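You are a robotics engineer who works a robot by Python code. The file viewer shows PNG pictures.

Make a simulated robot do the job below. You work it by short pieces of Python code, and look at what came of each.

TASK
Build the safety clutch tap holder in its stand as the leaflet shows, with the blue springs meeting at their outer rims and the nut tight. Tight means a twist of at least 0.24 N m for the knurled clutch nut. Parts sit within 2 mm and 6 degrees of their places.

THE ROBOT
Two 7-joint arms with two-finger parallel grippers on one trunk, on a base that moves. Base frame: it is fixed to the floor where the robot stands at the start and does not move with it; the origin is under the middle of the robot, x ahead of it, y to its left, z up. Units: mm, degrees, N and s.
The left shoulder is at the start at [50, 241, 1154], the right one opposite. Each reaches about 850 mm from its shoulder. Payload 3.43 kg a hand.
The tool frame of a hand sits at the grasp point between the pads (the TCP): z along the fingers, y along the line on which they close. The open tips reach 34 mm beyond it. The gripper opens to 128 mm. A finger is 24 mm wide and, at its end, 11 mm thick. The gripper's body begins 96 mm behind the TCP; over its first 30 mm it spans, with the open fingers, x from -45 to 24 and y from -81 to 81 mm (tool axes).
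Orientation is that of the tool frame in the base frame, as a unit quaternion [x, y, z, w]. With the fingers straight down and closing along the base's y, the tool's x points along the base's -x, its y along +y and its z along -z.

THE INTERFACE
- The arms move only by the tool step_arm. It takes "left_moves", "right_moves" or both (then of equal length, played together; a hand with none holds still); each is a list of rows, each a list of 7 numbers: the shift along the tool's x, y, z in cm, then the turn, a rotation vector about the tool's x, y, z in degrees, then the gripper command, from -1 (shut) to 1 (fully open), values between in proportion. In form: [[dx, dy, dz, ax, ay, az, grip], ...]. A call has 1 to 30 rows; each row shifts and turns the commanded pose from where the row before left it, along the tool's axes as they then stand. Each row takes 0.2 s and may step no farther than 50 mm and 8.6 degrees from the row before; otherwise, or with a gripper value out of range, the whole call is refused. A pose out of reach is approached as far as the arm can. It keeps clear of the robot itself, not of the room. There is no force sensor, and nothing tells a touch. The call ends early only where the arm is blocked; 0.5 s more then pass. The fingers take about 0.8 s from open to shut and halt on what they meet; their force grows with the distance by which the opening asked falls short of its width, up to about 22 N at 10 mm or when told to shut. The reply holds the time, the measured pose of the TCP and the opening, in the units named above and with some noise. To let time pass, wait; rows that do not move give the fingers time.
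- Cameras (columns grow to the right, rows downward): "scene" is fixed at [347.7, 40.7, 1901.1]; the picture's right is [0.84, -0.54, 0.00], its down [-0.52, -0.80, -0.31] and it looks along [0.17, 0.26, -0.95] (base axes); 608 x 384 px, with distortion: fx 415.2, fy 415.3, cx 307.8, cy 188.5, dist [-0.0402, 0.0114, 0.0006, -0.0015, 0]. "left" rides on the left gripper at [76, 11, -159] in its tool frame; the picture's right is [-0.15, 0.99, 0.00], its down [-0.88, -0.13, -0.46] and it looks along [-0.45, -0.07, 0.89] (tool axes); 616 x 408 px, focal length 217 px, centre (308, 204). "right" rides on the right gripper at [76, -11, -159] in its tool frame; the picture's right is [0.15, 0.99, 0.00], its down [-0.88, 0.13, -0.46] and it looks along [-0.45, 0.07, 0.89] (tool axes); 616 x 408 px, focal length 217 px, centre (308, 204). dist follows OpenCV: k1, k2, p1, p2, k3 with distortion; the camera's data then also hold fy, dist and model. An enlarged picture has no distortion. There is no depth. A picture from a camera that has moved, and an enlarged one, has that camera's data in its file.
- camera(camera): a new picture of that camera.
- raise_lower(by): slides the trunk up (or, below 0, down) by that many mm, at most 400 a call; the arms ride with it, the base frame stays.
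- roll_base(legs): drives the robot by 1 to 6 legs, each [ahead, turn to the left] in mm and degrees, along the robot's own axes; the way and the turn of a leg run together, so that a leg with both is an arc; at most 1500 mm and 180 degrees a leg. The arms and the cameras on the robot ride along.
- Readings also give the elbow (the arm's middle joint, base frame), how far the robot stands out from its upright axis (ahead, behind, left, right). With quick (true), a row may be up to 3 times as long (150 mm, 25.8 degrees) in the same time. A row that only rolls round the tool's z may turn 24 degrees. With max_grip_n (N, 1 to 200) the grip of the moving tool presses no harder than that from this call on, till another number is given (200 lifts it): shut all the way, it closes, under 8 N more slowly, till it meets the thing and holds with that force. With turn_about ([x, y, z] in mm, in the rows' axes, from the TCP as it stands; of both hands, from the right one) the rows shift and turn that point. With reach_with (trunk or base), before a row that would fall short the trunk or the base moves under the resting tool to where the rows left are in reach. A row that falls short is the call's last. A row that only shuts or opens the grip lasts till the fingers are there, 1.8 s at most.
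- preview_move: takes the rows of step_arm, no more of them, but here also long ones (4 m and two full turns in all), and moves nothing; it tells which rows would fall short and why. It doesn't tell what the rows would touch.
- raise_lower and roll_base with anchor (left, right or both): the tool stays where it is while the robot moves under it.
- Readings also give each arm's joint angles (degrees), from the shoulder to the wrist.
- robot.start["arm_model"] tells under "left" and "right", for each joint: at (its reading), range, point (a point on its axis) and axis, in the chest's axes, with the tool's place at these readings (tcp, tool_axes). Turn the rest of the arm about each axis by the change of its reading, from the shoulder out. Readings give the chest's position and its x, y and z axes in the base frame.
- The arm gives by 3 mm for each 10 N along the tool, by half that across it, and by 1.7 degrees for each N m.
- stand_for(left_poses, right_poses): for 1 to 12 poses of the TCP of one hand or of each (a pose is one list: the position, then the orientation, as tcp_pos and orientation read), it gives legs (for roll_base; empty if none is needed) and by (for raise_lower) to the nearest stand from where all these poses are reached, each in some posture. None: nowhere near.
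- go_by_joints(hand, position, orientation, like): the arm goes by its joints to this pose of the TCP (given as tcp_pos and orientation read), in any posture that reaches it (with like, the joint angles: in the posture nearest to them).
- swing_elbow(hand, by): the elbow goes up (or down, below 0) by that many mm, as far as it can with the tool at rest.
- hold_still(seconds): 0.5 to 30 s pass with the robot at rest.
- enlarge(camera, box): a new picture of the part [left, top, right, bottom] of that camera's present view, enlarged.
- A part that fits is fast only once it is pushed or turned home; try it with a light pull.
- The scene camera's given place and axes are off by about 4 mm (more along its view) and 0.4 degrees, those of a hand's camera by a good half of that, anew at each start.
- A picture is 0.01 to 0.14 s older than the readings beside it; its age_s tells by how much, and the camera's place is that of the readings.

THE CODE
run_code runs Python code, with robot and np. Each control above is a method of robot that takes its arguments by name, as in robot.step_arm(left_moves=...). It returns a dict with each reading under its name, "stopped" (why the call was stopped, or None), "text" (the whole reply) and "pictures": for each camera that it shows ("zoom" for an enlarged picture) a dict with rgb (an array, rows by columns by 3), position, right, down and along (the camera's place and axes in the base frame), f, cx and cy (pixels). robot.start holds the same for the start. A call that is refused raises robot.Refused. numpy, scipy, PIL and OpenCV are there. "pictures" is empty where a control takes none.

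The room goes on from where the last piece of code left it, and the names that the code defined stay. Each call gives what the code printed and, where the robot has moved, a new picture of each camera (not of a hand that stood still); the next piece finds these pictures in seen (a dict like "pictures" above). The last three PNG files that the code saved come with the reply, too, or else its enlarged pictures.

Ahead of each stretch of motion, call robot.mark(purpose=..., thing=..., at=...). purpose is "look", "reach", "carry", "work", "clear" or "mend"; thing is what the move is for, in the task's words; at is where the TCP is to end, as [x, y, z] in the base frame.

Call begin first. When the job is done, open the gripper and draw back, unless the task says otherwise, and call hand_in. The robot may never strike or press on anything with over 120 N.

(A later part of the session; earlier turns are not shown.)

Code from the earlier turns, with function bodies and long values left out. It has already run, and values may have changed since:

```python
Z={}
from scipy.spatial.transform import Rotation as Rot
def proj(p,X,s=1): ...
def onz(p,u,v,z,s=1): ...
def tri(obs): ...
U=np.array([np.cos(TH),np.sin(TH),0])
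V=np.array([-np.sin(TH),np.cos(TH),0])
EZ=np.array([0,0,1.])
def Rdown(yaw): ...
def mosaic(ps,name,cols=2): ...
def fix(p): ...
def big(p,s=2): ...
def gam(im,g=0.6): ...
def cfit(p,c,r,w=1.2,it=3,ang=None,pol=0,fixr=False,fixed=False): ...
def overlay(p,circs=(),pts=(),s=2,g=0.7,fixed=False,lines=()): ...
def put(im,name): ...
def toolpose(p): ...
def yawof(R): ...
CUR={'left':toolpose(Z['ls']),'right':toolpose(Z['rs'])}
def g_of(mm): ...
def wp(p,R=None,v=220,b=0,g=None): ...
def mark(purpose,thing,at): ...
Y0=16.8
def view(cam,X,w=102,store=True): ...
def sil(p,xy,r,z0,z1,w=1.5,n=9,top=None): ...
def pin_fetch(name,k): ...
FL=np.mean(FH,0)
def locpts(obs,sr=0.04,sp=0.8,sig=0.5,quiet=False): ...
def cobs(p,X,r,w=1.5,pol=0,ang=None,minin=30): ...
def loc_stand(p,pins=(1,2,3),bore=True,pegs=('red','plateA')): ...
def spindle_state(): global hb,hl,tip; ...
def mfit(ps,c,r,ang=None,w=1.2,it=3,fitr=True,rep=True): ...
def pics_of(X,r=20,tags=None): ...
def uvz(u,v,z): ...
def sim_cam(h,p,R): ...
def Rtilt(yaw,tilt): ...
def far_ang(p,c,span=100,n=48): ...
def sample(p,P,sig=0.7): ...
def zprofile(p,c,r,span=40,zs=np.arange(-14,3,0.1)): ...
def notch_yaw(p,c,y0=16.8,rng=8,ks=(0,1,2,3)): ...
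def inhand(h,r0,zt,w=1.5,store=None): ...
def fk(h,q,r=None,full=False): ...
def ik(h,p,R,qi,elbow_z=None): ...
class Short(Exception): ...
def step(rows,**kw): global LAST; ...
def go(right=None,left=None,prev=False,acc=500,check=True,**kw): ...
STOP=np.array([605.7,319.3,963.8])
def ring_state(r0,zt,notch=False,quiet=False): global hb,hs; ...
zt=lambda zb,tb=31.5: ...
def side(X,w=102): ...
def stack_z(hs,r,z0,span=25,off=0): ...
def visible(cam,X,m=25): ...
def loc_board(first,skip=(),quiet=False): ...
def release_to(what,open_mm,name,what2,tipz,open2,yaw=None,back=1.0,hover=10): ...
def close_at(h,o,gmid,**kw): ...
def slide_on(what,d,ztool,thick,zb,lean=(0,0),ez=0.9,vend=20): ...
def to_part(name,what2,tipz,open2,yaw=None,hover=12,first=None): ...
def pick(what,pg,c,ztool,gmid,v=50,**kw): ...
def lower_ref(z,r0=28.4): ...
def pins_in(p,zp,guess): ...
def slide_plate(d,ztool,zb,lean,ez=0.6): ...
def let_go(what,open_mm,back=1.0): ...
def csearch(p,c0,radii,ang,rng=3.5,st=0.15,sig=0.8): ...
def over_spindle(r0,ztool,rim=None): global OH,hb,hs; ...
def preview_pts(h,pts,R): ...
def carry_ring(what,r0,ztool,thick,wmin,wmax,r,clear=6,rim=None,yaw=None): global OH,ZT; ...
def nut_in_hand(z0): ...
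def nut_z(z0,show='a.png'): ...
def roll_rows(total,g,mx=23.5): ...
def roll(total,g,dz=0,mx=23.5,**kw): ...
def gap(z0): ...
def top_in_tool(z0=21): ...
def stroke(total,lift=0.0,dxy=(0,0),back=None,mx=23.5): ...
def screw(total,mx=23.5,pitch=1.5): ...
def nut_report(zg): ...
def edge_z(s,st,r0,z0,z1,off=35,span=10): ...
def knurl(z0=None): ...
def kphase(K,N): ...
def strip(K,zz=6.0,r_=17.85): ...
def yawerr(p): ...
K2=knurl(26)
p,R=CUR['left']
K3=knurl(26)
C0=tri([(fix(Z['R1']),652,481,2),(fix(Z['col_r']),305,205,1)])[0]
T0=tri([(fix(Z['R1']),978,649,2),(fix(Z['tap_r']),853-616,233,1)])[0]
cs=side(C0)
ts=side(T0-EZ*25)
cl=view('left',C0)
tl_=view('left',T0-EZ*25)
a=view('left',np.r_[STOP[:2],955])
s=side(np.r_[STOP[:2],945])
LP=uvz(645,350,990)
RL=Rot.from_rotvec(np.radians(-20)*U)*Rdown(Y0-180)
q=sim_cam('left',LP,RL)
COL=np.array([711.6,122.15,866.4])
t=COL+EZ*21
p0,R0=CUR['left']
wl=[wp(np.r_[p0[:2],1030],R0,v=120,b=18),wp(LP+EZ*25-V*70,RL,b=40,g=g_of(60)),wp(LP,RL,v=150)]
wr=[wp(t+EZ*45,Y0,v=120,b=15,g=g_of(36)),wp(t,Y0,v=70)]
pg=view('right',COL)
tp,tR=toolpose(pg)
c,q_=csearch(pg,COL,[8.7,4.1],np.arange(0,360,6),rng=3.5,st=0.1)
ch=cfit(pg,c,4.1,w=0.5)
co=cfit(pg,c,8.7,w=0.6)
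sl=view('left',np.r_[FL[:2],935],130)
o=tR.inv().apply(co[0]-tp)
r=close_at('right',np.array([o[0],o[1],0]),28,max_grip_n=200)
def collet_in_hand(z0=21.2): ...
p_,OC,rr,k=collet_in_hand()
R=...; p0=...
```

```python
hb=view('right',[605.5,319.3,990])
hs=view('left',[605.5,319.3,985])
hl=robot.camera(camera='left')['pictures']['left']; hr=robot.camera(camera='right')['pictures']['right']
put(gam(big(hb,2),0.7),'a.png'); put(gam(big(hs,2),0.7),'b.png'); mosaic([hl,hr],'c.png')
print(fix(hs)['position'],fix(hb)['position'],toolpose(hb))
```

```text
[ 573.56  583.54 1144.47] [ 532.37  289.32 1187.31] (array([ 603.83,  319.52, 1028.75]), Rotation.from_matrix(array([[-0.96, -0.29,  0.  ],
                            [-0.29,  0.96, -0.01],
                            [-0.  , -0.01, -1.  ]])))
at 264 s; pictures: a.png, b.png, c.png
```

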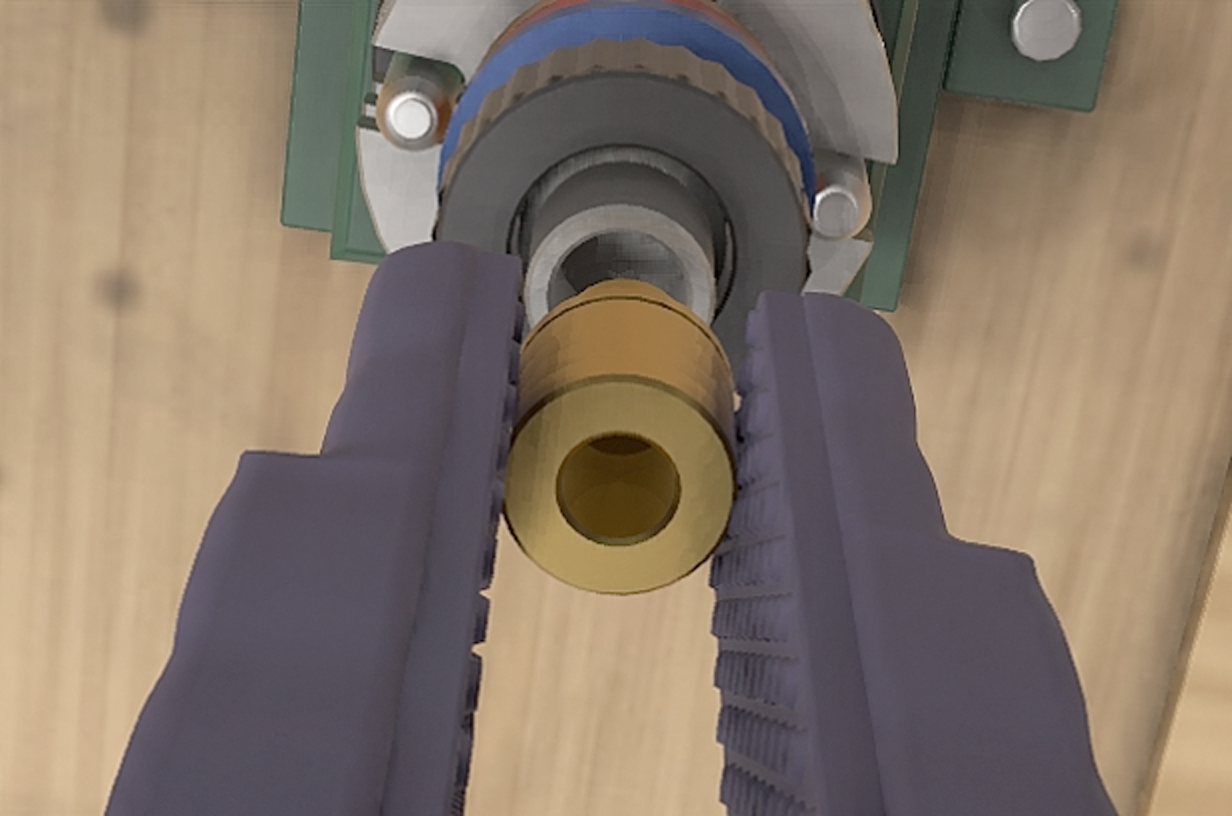

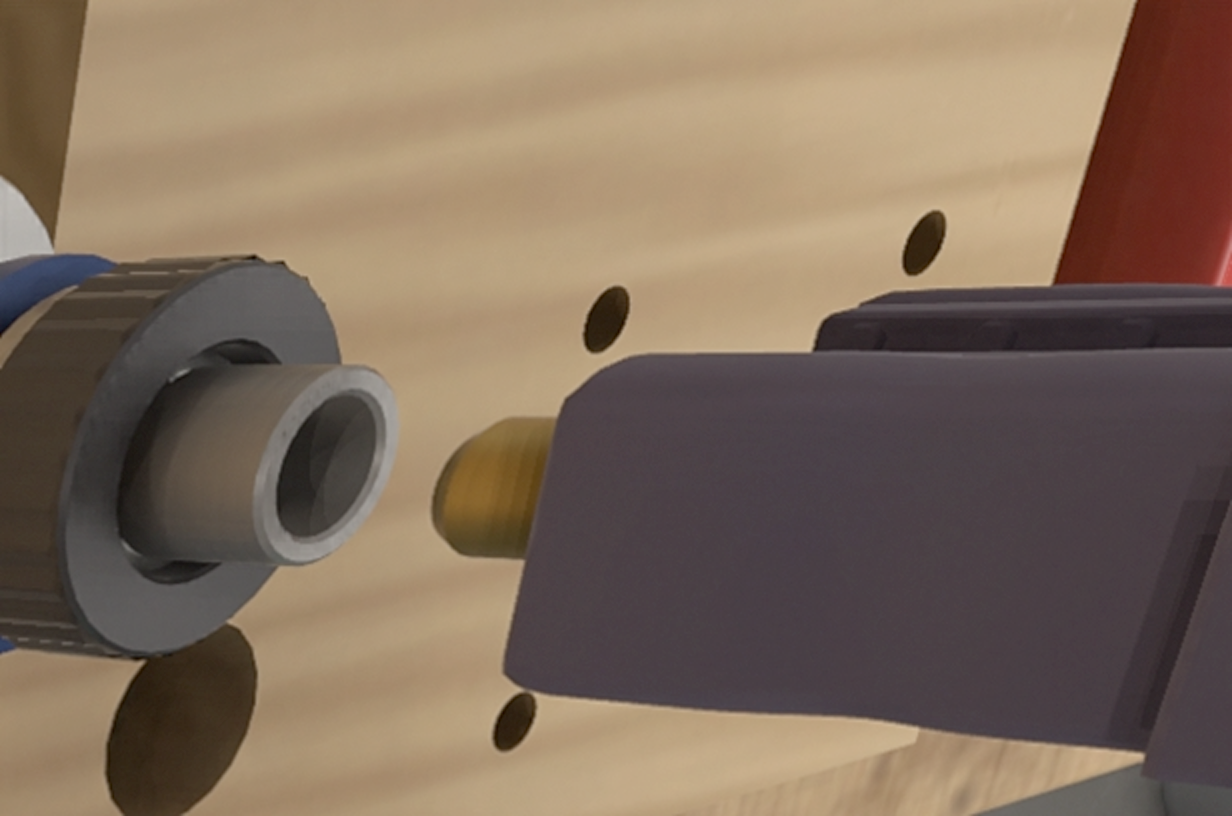

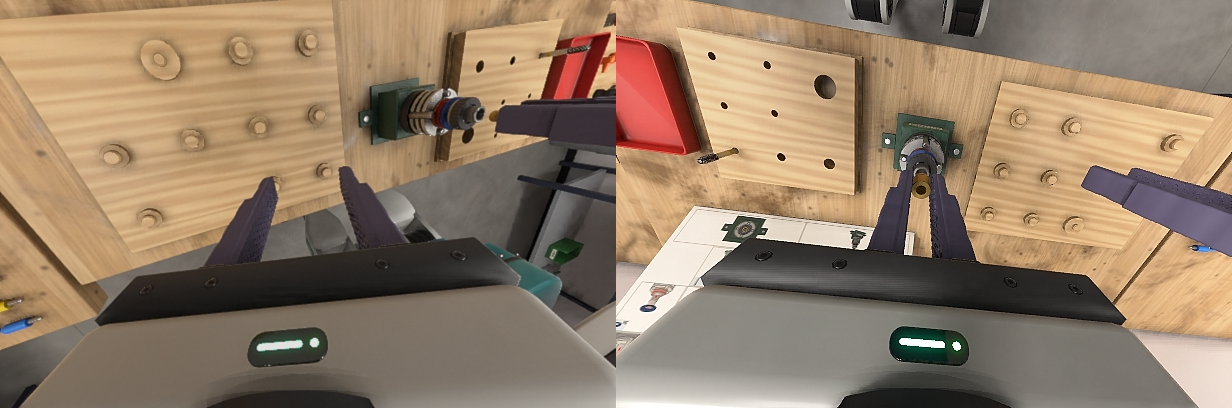

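```python
def meas_collet(hb,hs,zs):
    # spindle top in both pictures
    cb,q=csearch(hb,STOP,[8.4,6.5],far_ang(hb,STOP,0,1)[0]+180+np.linspace(-95,95,50),rng=3.5,st=0.1); print('spindle hb',cb,q)
    cs,q=csearch(hs,STOP,[8.4,6.5],np.arange(0,360,6),rng=5,st=0.1); cs,r,e,k=cfit(hs,cs,8.3,w=0.4); print('spindle hs',cs,r,e,k)
    tp,tR=toolpose(hb); ct,q=csearch(hb,tp+tR.apply(OC),[8.5,4.5],np.arange(0,360,6),rng=2,st=0.08); print('collet top',ct,q,'dU,dV',(ct-cb)@U,(ct-cb)@V)
    return cb,cs,ct
cb,cs,ct=meas_collet(hb,hs,0)
nrm,o=sil(hs,cs,8.4,955,962,w=1.5); print(nrm,nrm@U); print(np.round(o,2))
nrm,o=sil(hs,cs,5.7,974,982,w=2.5); print(np.round(o,2))
put(overlay(hb,[(cb,8.4),(cb,6.1),(ct,8.5),(ct,4.5),(ct-20*EZ,8.8),(ct-32*EZ,5.7)]),'a.png')
put(overlay(hs,[(cs,8.4),(cs,6.1),(cs+10*EZ,5.7),(cs+12*EZ,5.7)]),'b.png')
```

```text
spindle hb [605.2 319.2 963.8] 2.09
spindle hs [600.96 319.24 963.8 ] 8.08 0.044 60
collet top [ 604.78  319.57 1007.55] 2.52 dU,dV -0.2973441270980953 0.4796880605394383
[0.99 0.1  0.  ] 0.9820221621452383
[[955.     0.2   -0.2 ]
 [955.88   0.15  -0.2 ]
 [956.75   0.6   -0.6 ]
 [957.62   0.2    0.  ]
 [958.5    0.2    0.05]
 [959.38   0.2    0.05]
 [960.25   0.2    1.35]
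 [961.12   0.15   0.9 ]
 [962.     0.2   -0.1 ]]
[[974.     2.33   0.75]
 [975.    -2.33   0.08]
 [976.    -2.    -0.58]
 [977.    -1.5   -1.  ]
 [978.    -1.33  -1.17]
 [979.    -1.33  -1.25]
 [980.    -1.33  -1.17]
 [981.    -1.33  -1.17]
 [982.     0.42  -1.25]]
at 264 s; pictures: a.png, b.png
```

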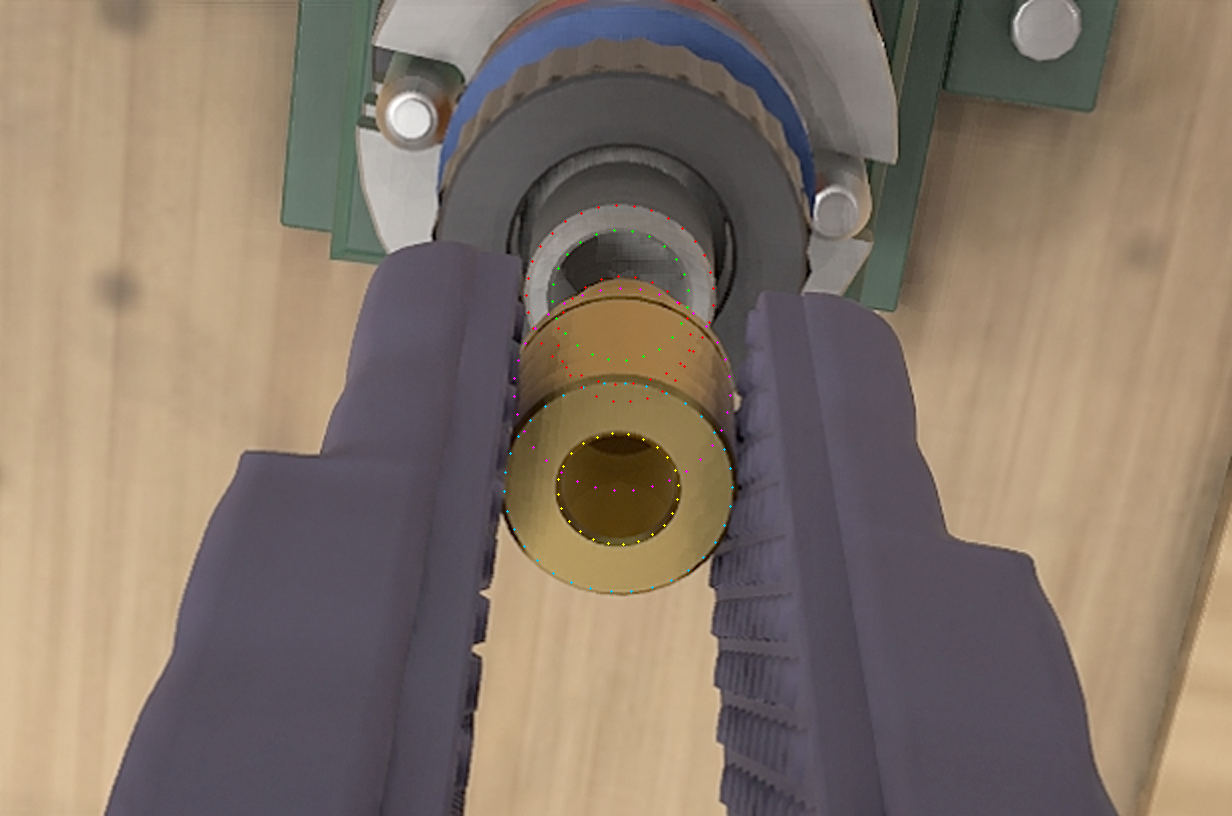

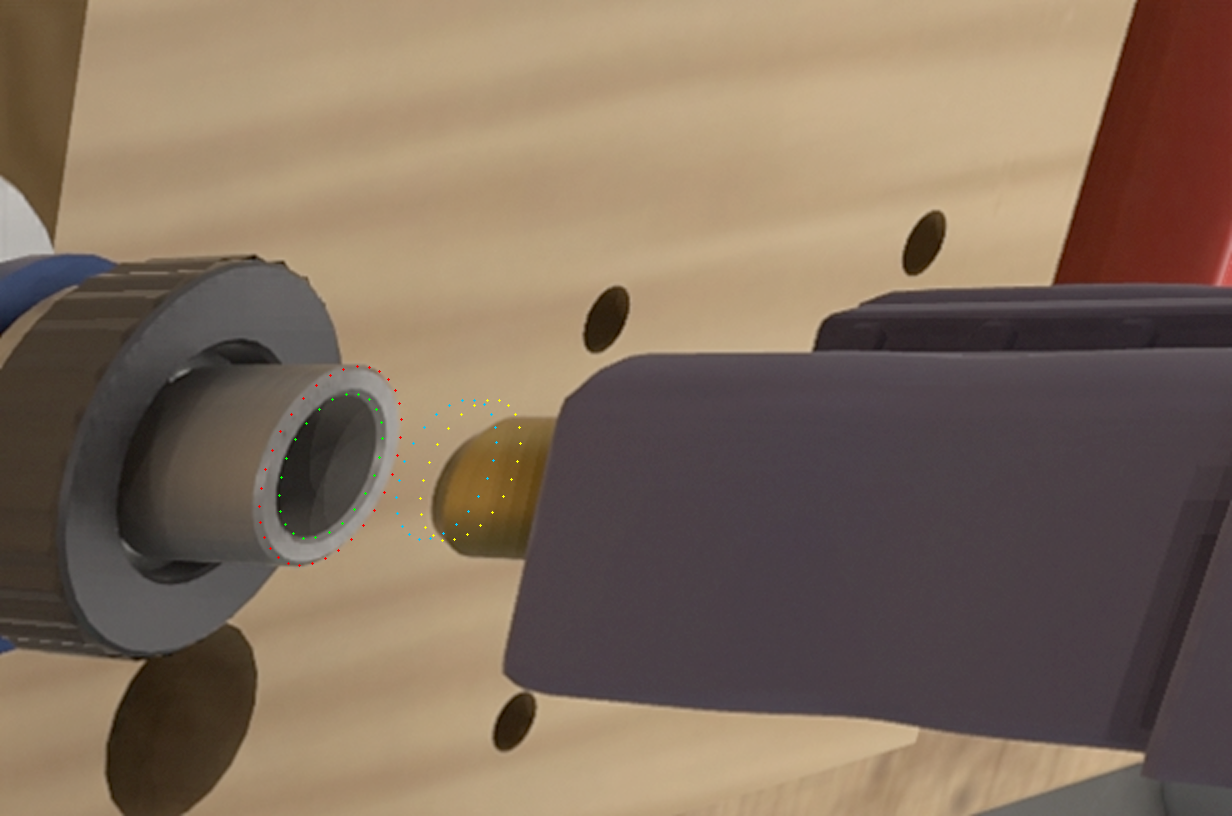

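```python
for z in (976,977,978,979):
    X=onz(fix(hb),620,279.5,z,2); d=X[:2]-fix(hb)['position'][:2]; d/=np.linalg.norm(d); c=X+np.r_[d,0]*5.62
    print(z,(c-cb)@U,(c-cb)@V)
for z in (987.5,988.5,989.5,990.5):
    X=onz(fix(hb),620,295,z,2); d=X[:2]-fix(hb)['position'][:2]; d/=np.linalg.norm(d); c=X+np.r_[d,0]*9
    print('body',z,(c-cb)@U,(c-cb)@V)
z=view('right',ct-15*EZ,w=50); put(gam(big(z,2),0.6),'a.png')
c2=cs-1.3*U+0.5*V
put(overlay(hs,[(np.r_[c2[:2],976.5],4.7),(np.r_[c2[:2],977.5],5.62)],s=2),'b.png')
```

```text
976 -0.1527630592578471 -0.11935800826654815
977 -0.49639516637912245 -0.15201604049758327
978 -0.8400272735004143 -0.1846740727286728
979 -1.1836593806216897 -0.21733210495970795
body 987.5 0.5459539247266885 0.012923328844933992
body 988.5 0.19588392722630915 -0.020638810040938725
body 989.5 -0.1541860702739777 -0.05420094892689872
body 990.5 -0.5042560677743735 -0.08776308781282588
at 264 s; pictures: a.png, b.png
```

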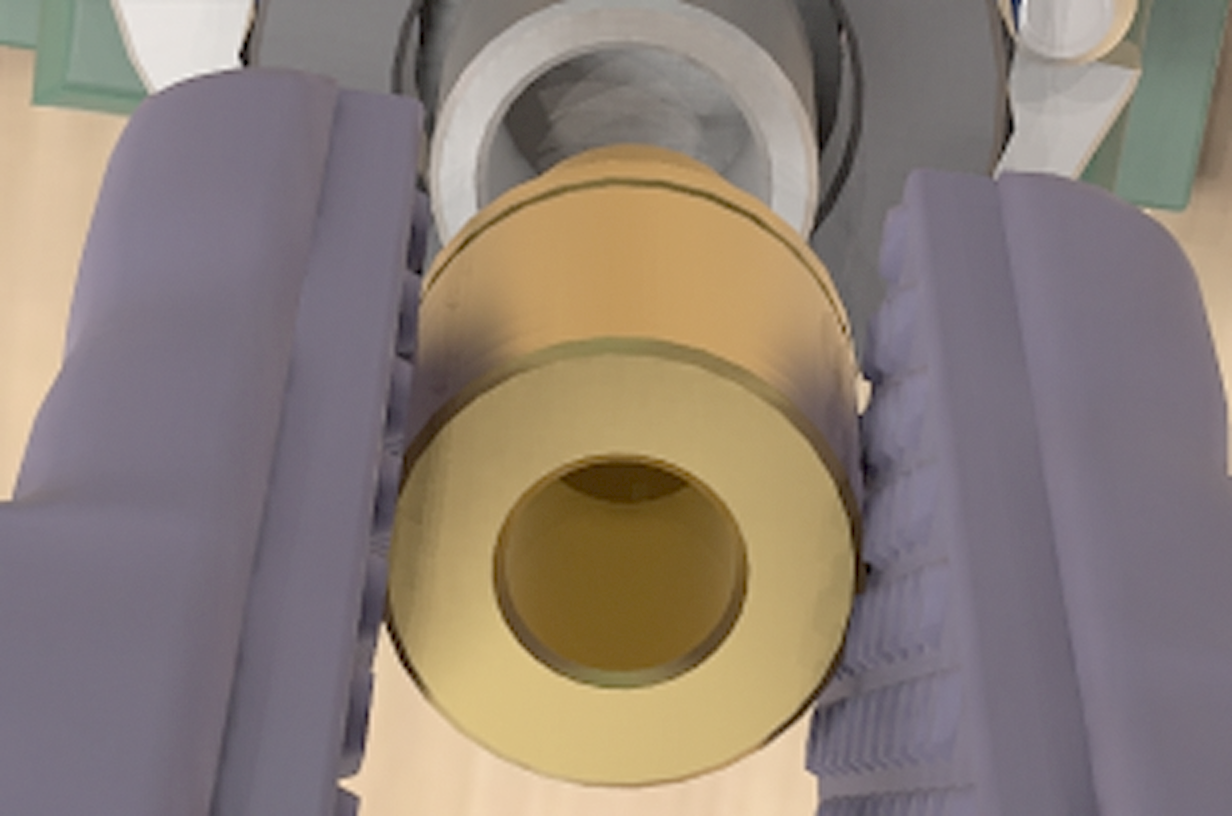

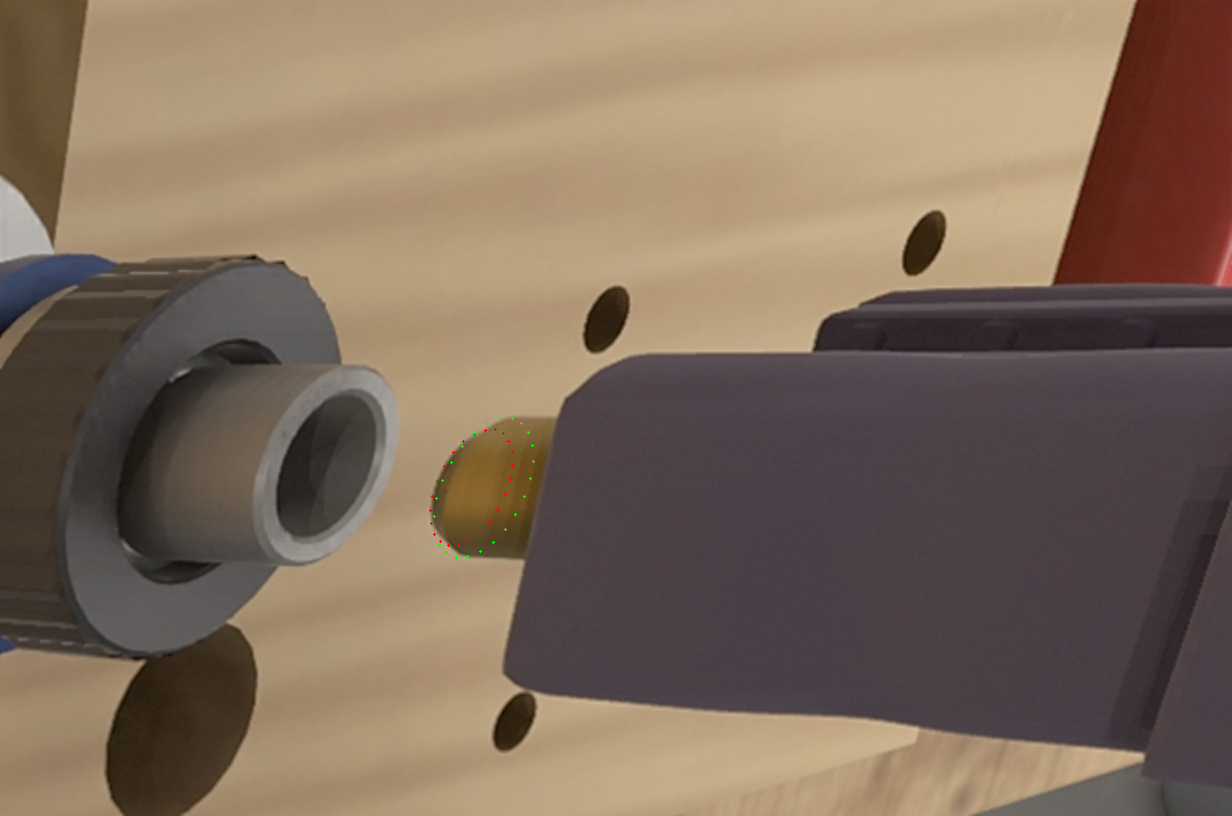

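```python
p=CUR['right'][0]+uvz(1.0,0.1,-10.0)
mark('carry','brass collet',p-14*EZ)
go(right=[wp(p,Y0,v=40)])
def meas2(ztip):
    global hb,hs,cb,cs,ct
    hb=view('right',[605.5,319.3,980]); hs=view('left',[605.5,319.3,975])
    cs,q=csearch(hs,STOP,[8.3,6.5],far_ang(hs,STOP,0,1)[0]+180+np.linspace(-110,110,50),rng=6,st=0.1); print('spindle hs',cs,q)
    nrm,o=sil(hs,cs,8.4,955,962,w=1.5); print(np.round(o.T,2))
    nrm,o=sil(hs,cs,5.62,ztip+1,ztip+5,w=2.0); print(np.round(o.T,2))
    cb,q=csearch(hb,STOP,[8.4,6.5],far_ang(hb,STOP,0,1)[0]+180+np.linspace(-50,50,50),rng=3.5,st=0.1); print('spindle hb',cb,q)
    tp,tR=toolpose(hb); ct,q=csearch(hb,tp+tR.apply(OC),[8.5,4.5],np.arange(0,360,6),rng=2,st=0.08); print('collet top',ct,q,'dU,dV',(ct-cb)@U,(ct-cb)@V)
    put(overlay(hb,[(cb,8.4),(cb,6.1),(ct,8.5),(ct,4.5)]),'a.png'); put(overlay(hs,[(cs,8.4),(cs,6.1)]),'b.png')
meas2(966.5)
```

```text
right read [607.1, 319.0, 1019.0] open 17.0 q [101.5, 3.5, -85.4, 85.6, -79.1, 96.4, -95.7] t 264.5 chest z 1155.3
 aim [ 605.79  319.49 1020.  ] rows 2
spindle hs [601.  319.1 963.8] 3.26
[[955.   955.88 956.75 957.62 958.5  959.38 960.25 961.12 962.  ]
 [  0.15   0.15   0.15   0.2    0.15   0.15   0.15  -0.45   0.15]
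 [ -0.25  -0.25  -0.6   -0.05  -0.05   0.     1.3    0.75   0.5 ]]
[[967.5  968.   968.5  969.   969.5  970.   970.5  971.   971.5 ]
 [  0.8    0.93   1.     1.07   1.13   1.13   1.13   1.13   1.13]
 [  1.47   1.33   1.27   1.2    1.13   1.13   1.13   1.13   1.13]]
spindle hb [605.3 318.8 963.8] 1.76
collet top [607.53 318.77 997.95] 2.54 dU,dV 2.12847619944958 -0.6781179956077673
at 264 s; pictures: scene, right, a.png, b.png
```

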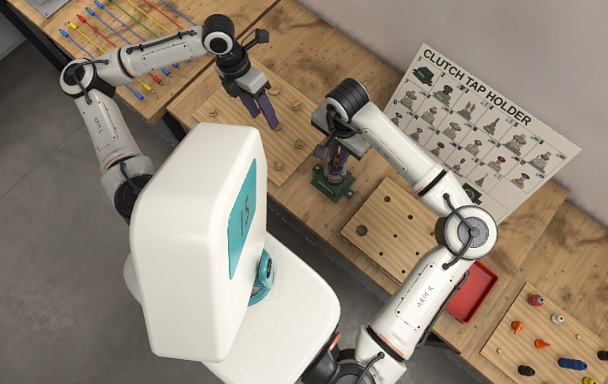

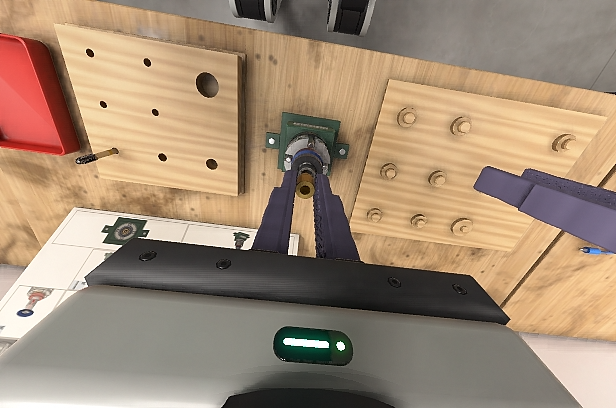

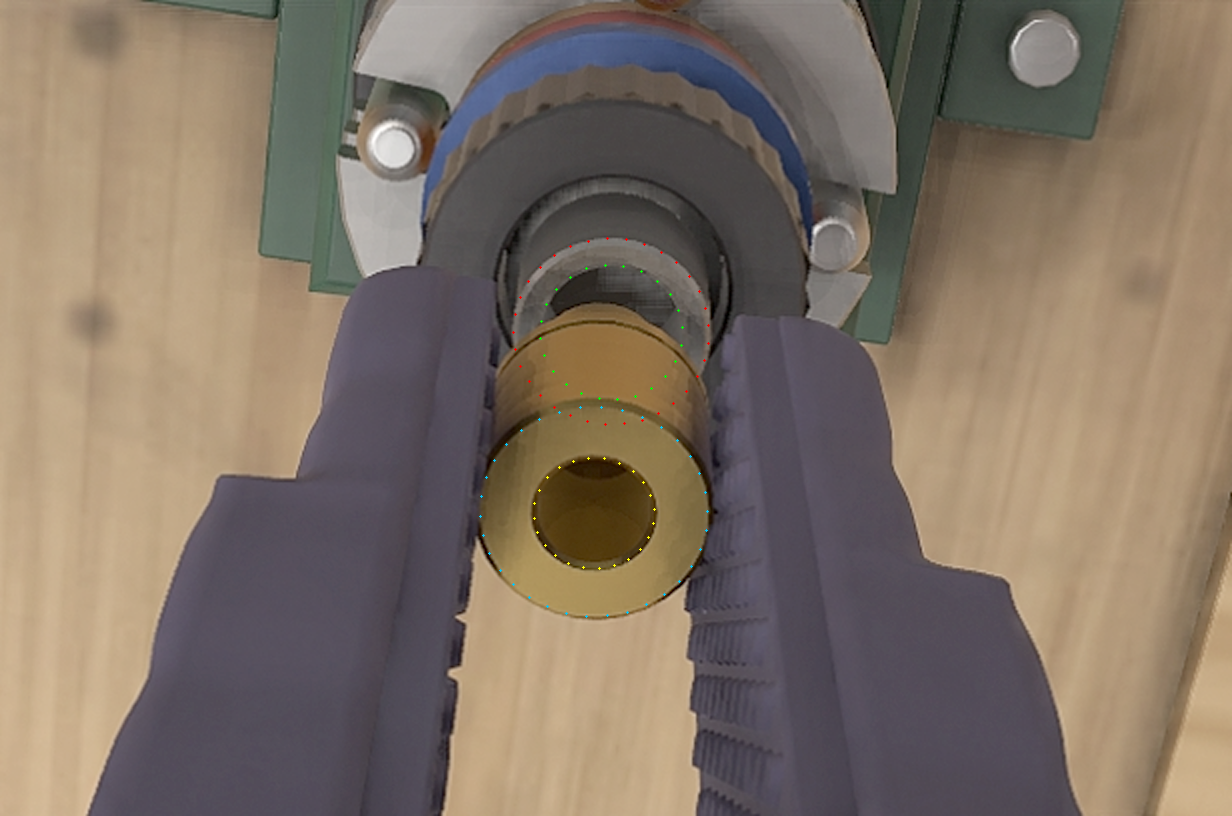

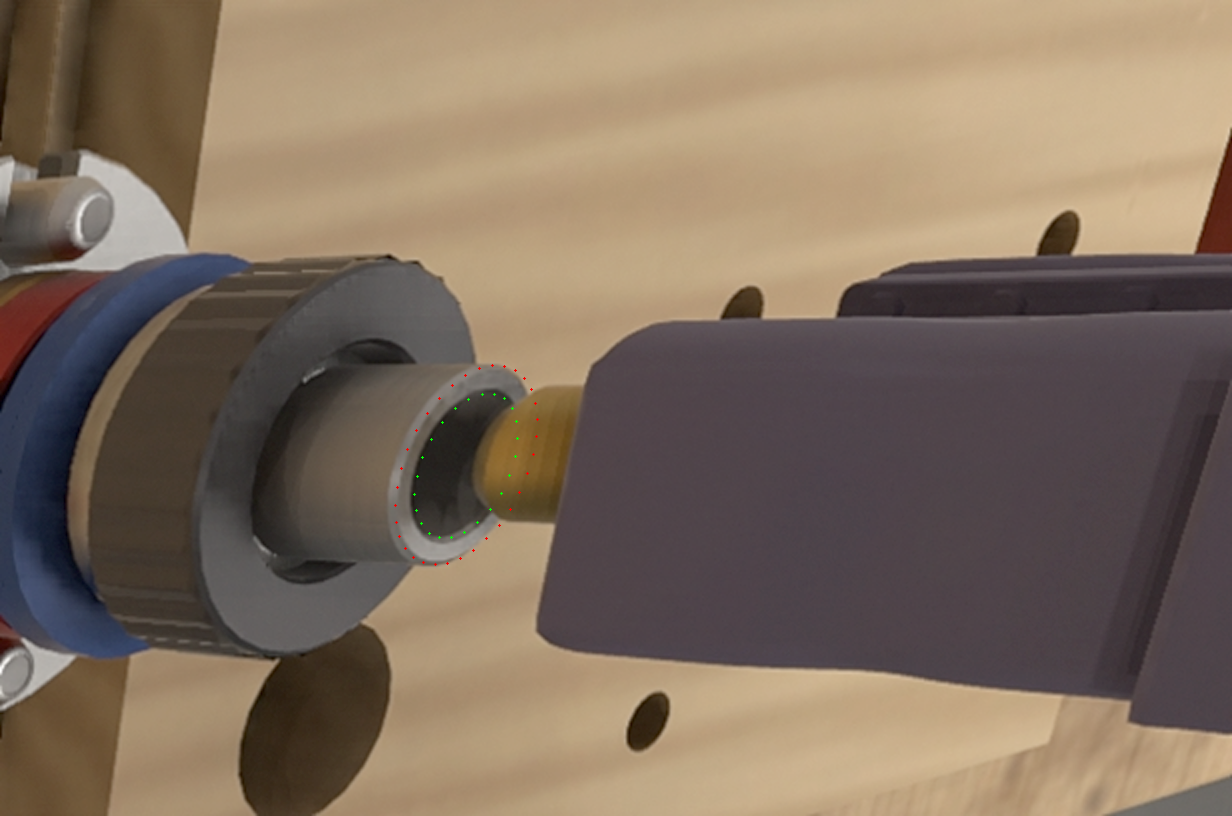

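```python
p=CUR['right'][0]+uvz(-0.7,1.0,-2.0)
go(right=[wp(p,Y0,v=10)])
meas2(965)
X=onz(fix(hb),*proj(fix(hb),ct-30*EZ),ct[2]-30)
```

```text
right read [604.5, 320.0, 1016.8] open 17.0 q [101.4, 3.4, -85.5, 85.7, -79.2, 96.3, -95.6] t 265.1 chest z 1155.3
 aim [ 604.83  320.25 1018.  ] rows 2
spindle hs [600.9 319.  963.8] 3.03
[[955.   955.88 956.75 957.62 958.5  959.38 960.25 961.12 962.  ]
 [  0.25   0.2    0.6    0.3    0.25   0.25   0.25  -0.3    0.25]
 [ -0.15  -0.15  -0.5    0.     0.05   0.1    1.3    0.85  -0.05]]
[[966.   966.5  967.   967.5  968.   968.5  969.   969.5  970.  ]
 [  1.07   1.07   0.27   0.4    0.4    0.4    0.4    0.47   1.87]
 [  0.27   0.33   0.4    0.33   0.33   0.4    0.4    0.4    0.4 ]]
spindle hb [606.  319.5 963.8] 1.65
collet top [606.56 319.77 996.6 ] 2.54 dU,dV 0.6167672246383067 0.09909158772907486
at 265 s; pictures: scene, a.png, b.png
```

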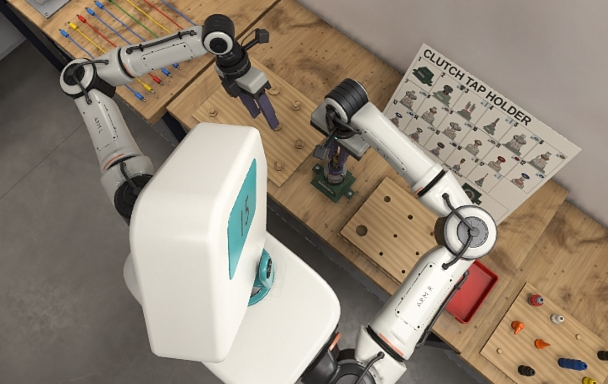

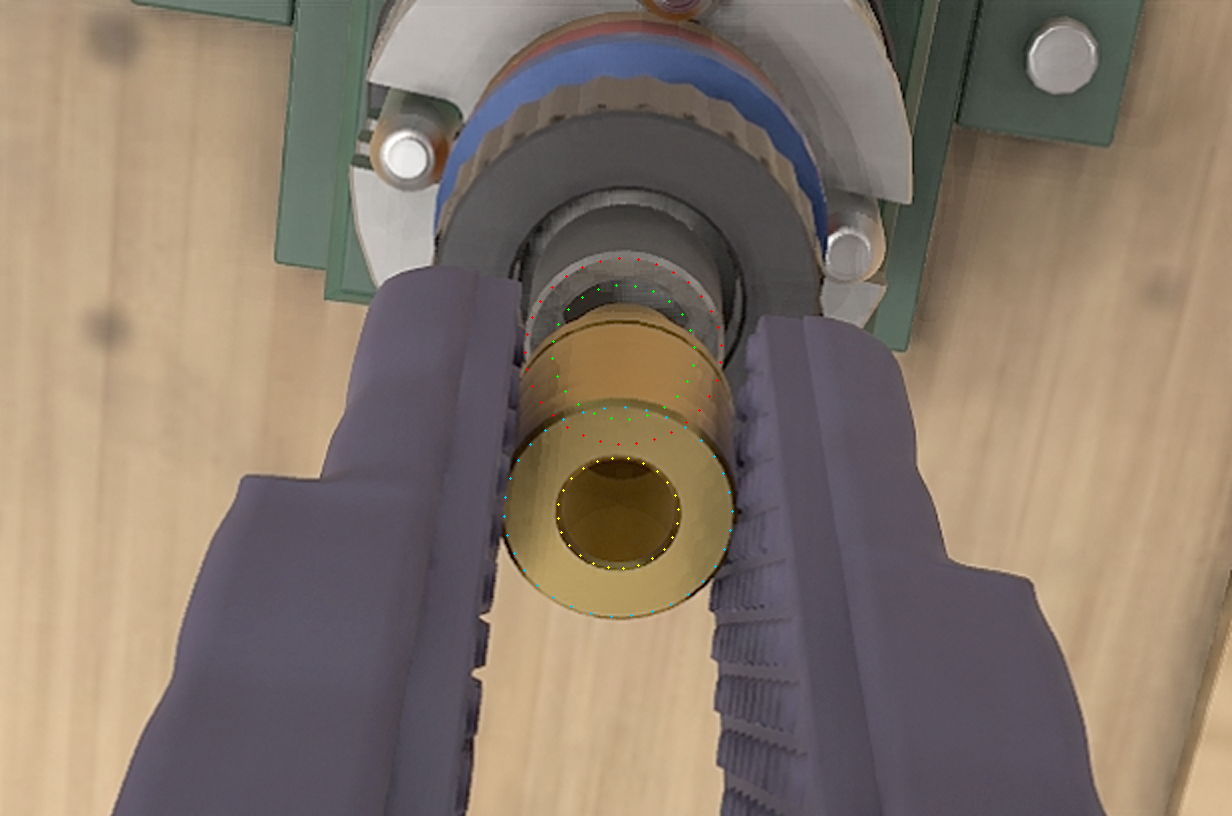

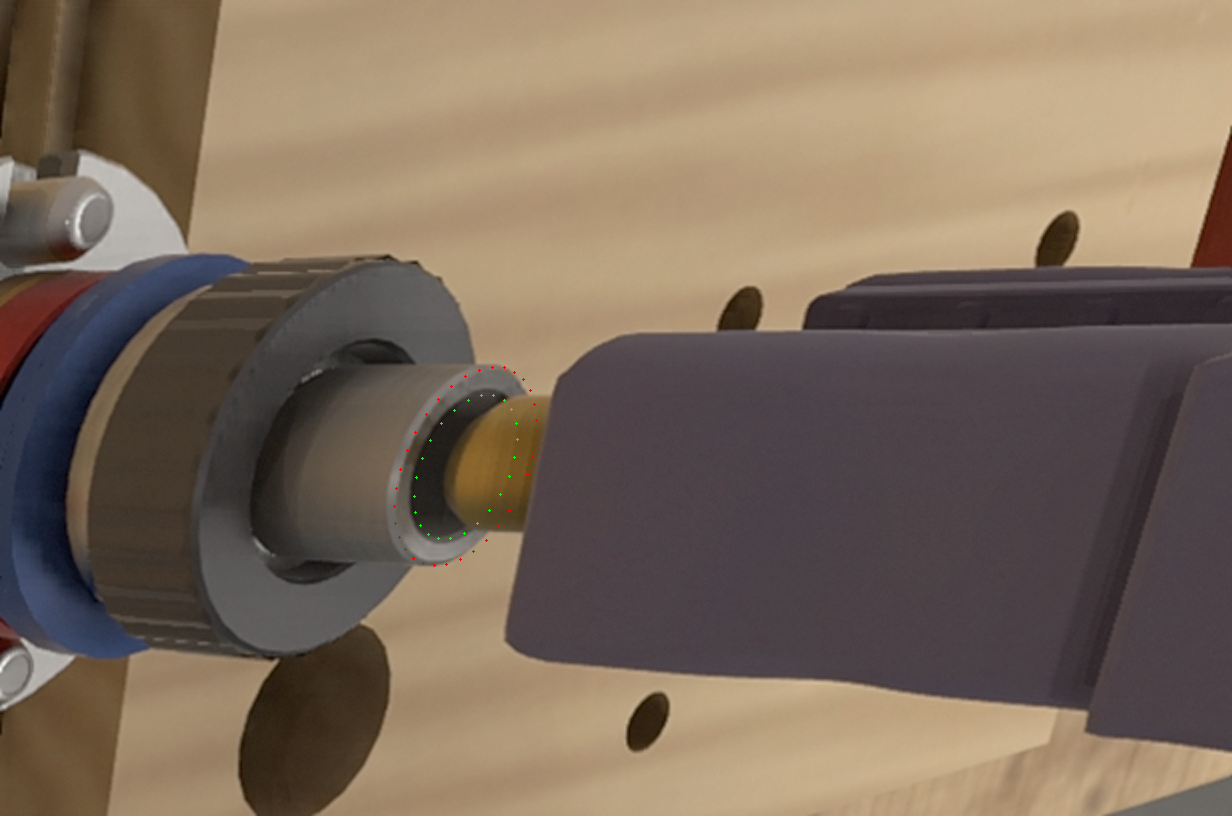

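```python
p=CUR['right'][0]+uvz(-0.3,0.3,-8.0)
go(right=[wp(p,Y0,v=14)])
hb=view('right',[605.5,319.3,980]); hs=view('left',[605.5,319.3,975])
tp,tR=toolpose(hb); ct,q=csearch(hb,tp+tR.apply(OC),[8.5,4.5],np.arange(0,360,6),rng=2,st=0.08); print(tp,ct,q,tR.inv().apply(ct-tp))
put(overlay(hb,[(ct,8.5),(ct,4.5)]),'a.png'); put(overlay(hs,[(cs,8.4)]),'b.png')
```

```text
right read [604.5, 320.5, 1009.3] open 17.0 q [100.7, 3.3, -86.1, 86.2, -79.9, 95.6, -95.2] t 266.2 chest z 1155.3
 aim [ 604.45  320.45 1010.  ] rows 4
[ 604.51  321.45 1010.62] [605.5  321.51 989.43] 2.53 [-0.86 -0.06 21.2 ]
at 266 s; pictures: scene, right, a.png, b.png
```

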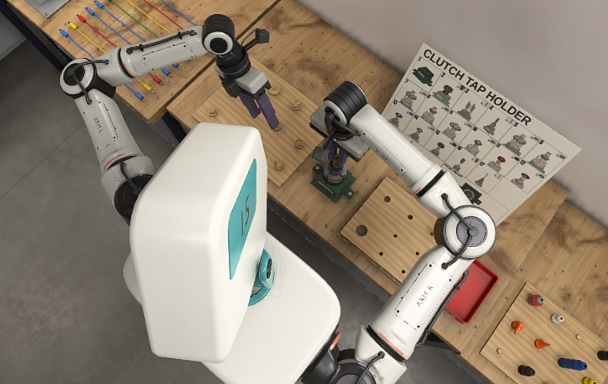

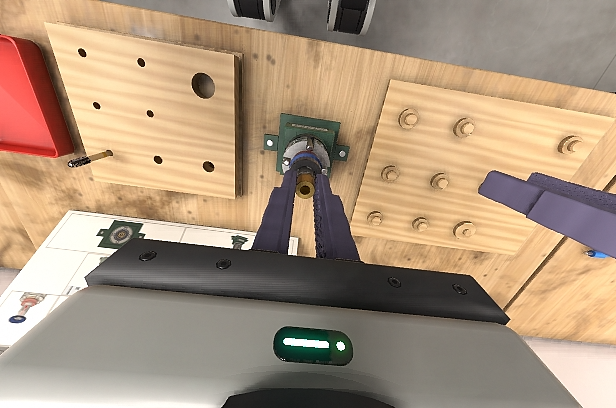

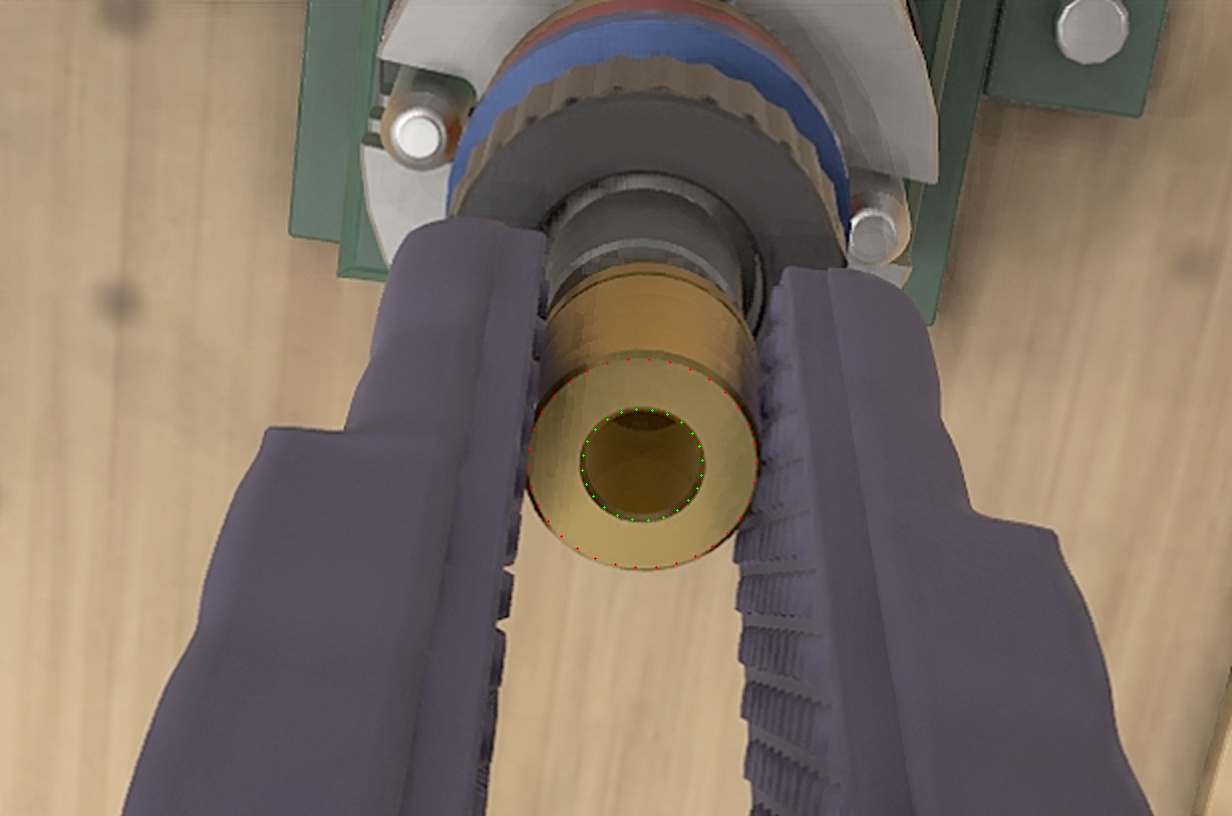

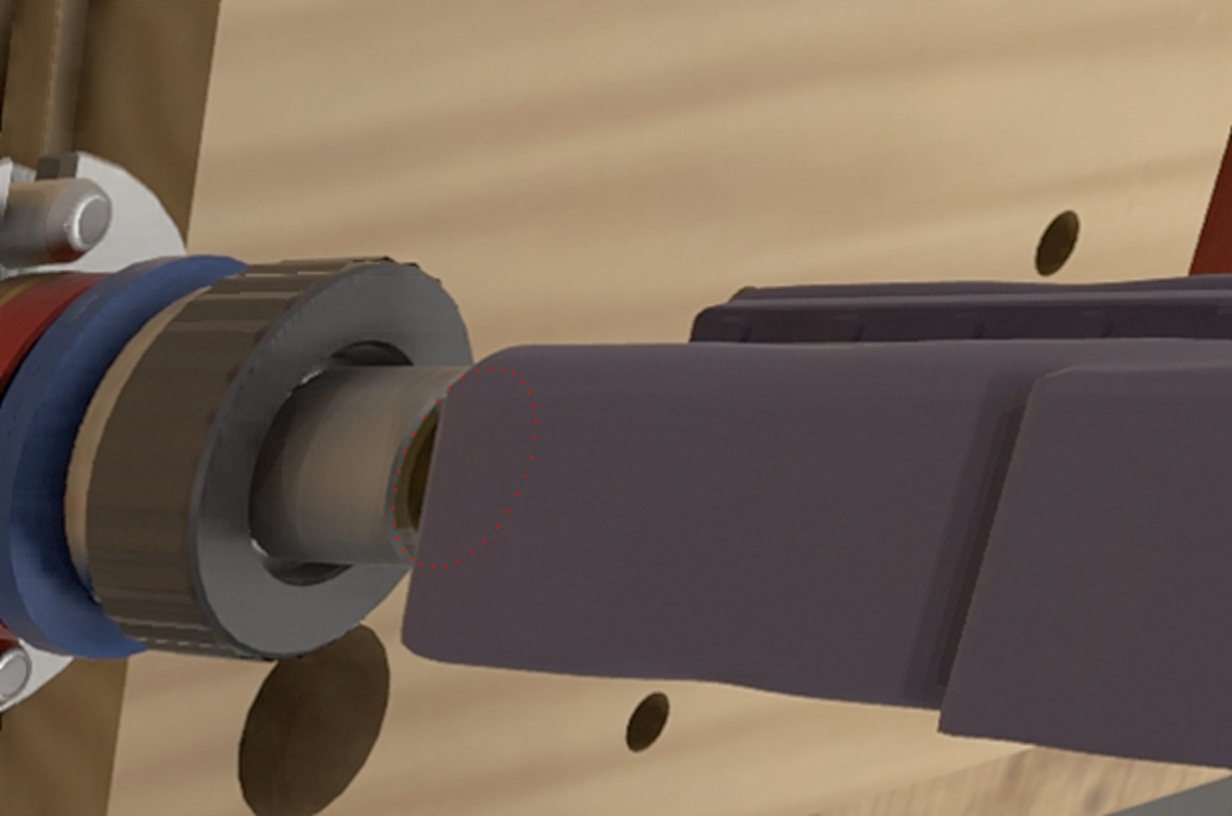

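```python
p=CUR['right'][0]+uvz(0,0,-10.5)
mark('work','brass collet',p)
go(right=[wp(p,Y0,v=14)])
def chk():
    global hb,hs,ct
    hb=view('right',[605.5,319.3,975]); hs=view('left',[605.5,319.3,975])
    tp,tR=toolpose(hb); ct,q=csearch(hb,tp+tR.apply(OC),[8.5,4.5],np.arange(0,360,6),rng=3,st=0.08); c,r,e,k=cfit(hb,ct,8.5,w=0.35); print(tp,ct,q,tR.inv().apply(ct-tp),r,e,k)
    put(overlay(hb,[(ct,8.5),(ct,4.5)]),'a.png'); put(overlay(hs,[(cs,8.4)]),'b.png')
chk()
```

```text
right read [603.3, 319.4, 1002.5] open 17.0 q [100.1, 3.5, -86.5, 86.7, -80.5, 94.9, -95.0] t 267.2 chest z 1155.5
 aim [604.45 320.45 999.5 ] rows 4
[ 603.95  319.48 1003.52] [604.97 319.6  982.33] 2.88 [-0.91 -0.03 21.2 ] 8.67 0.053 70
at 267 s; pictures: scene, right, a.png, b.png
```

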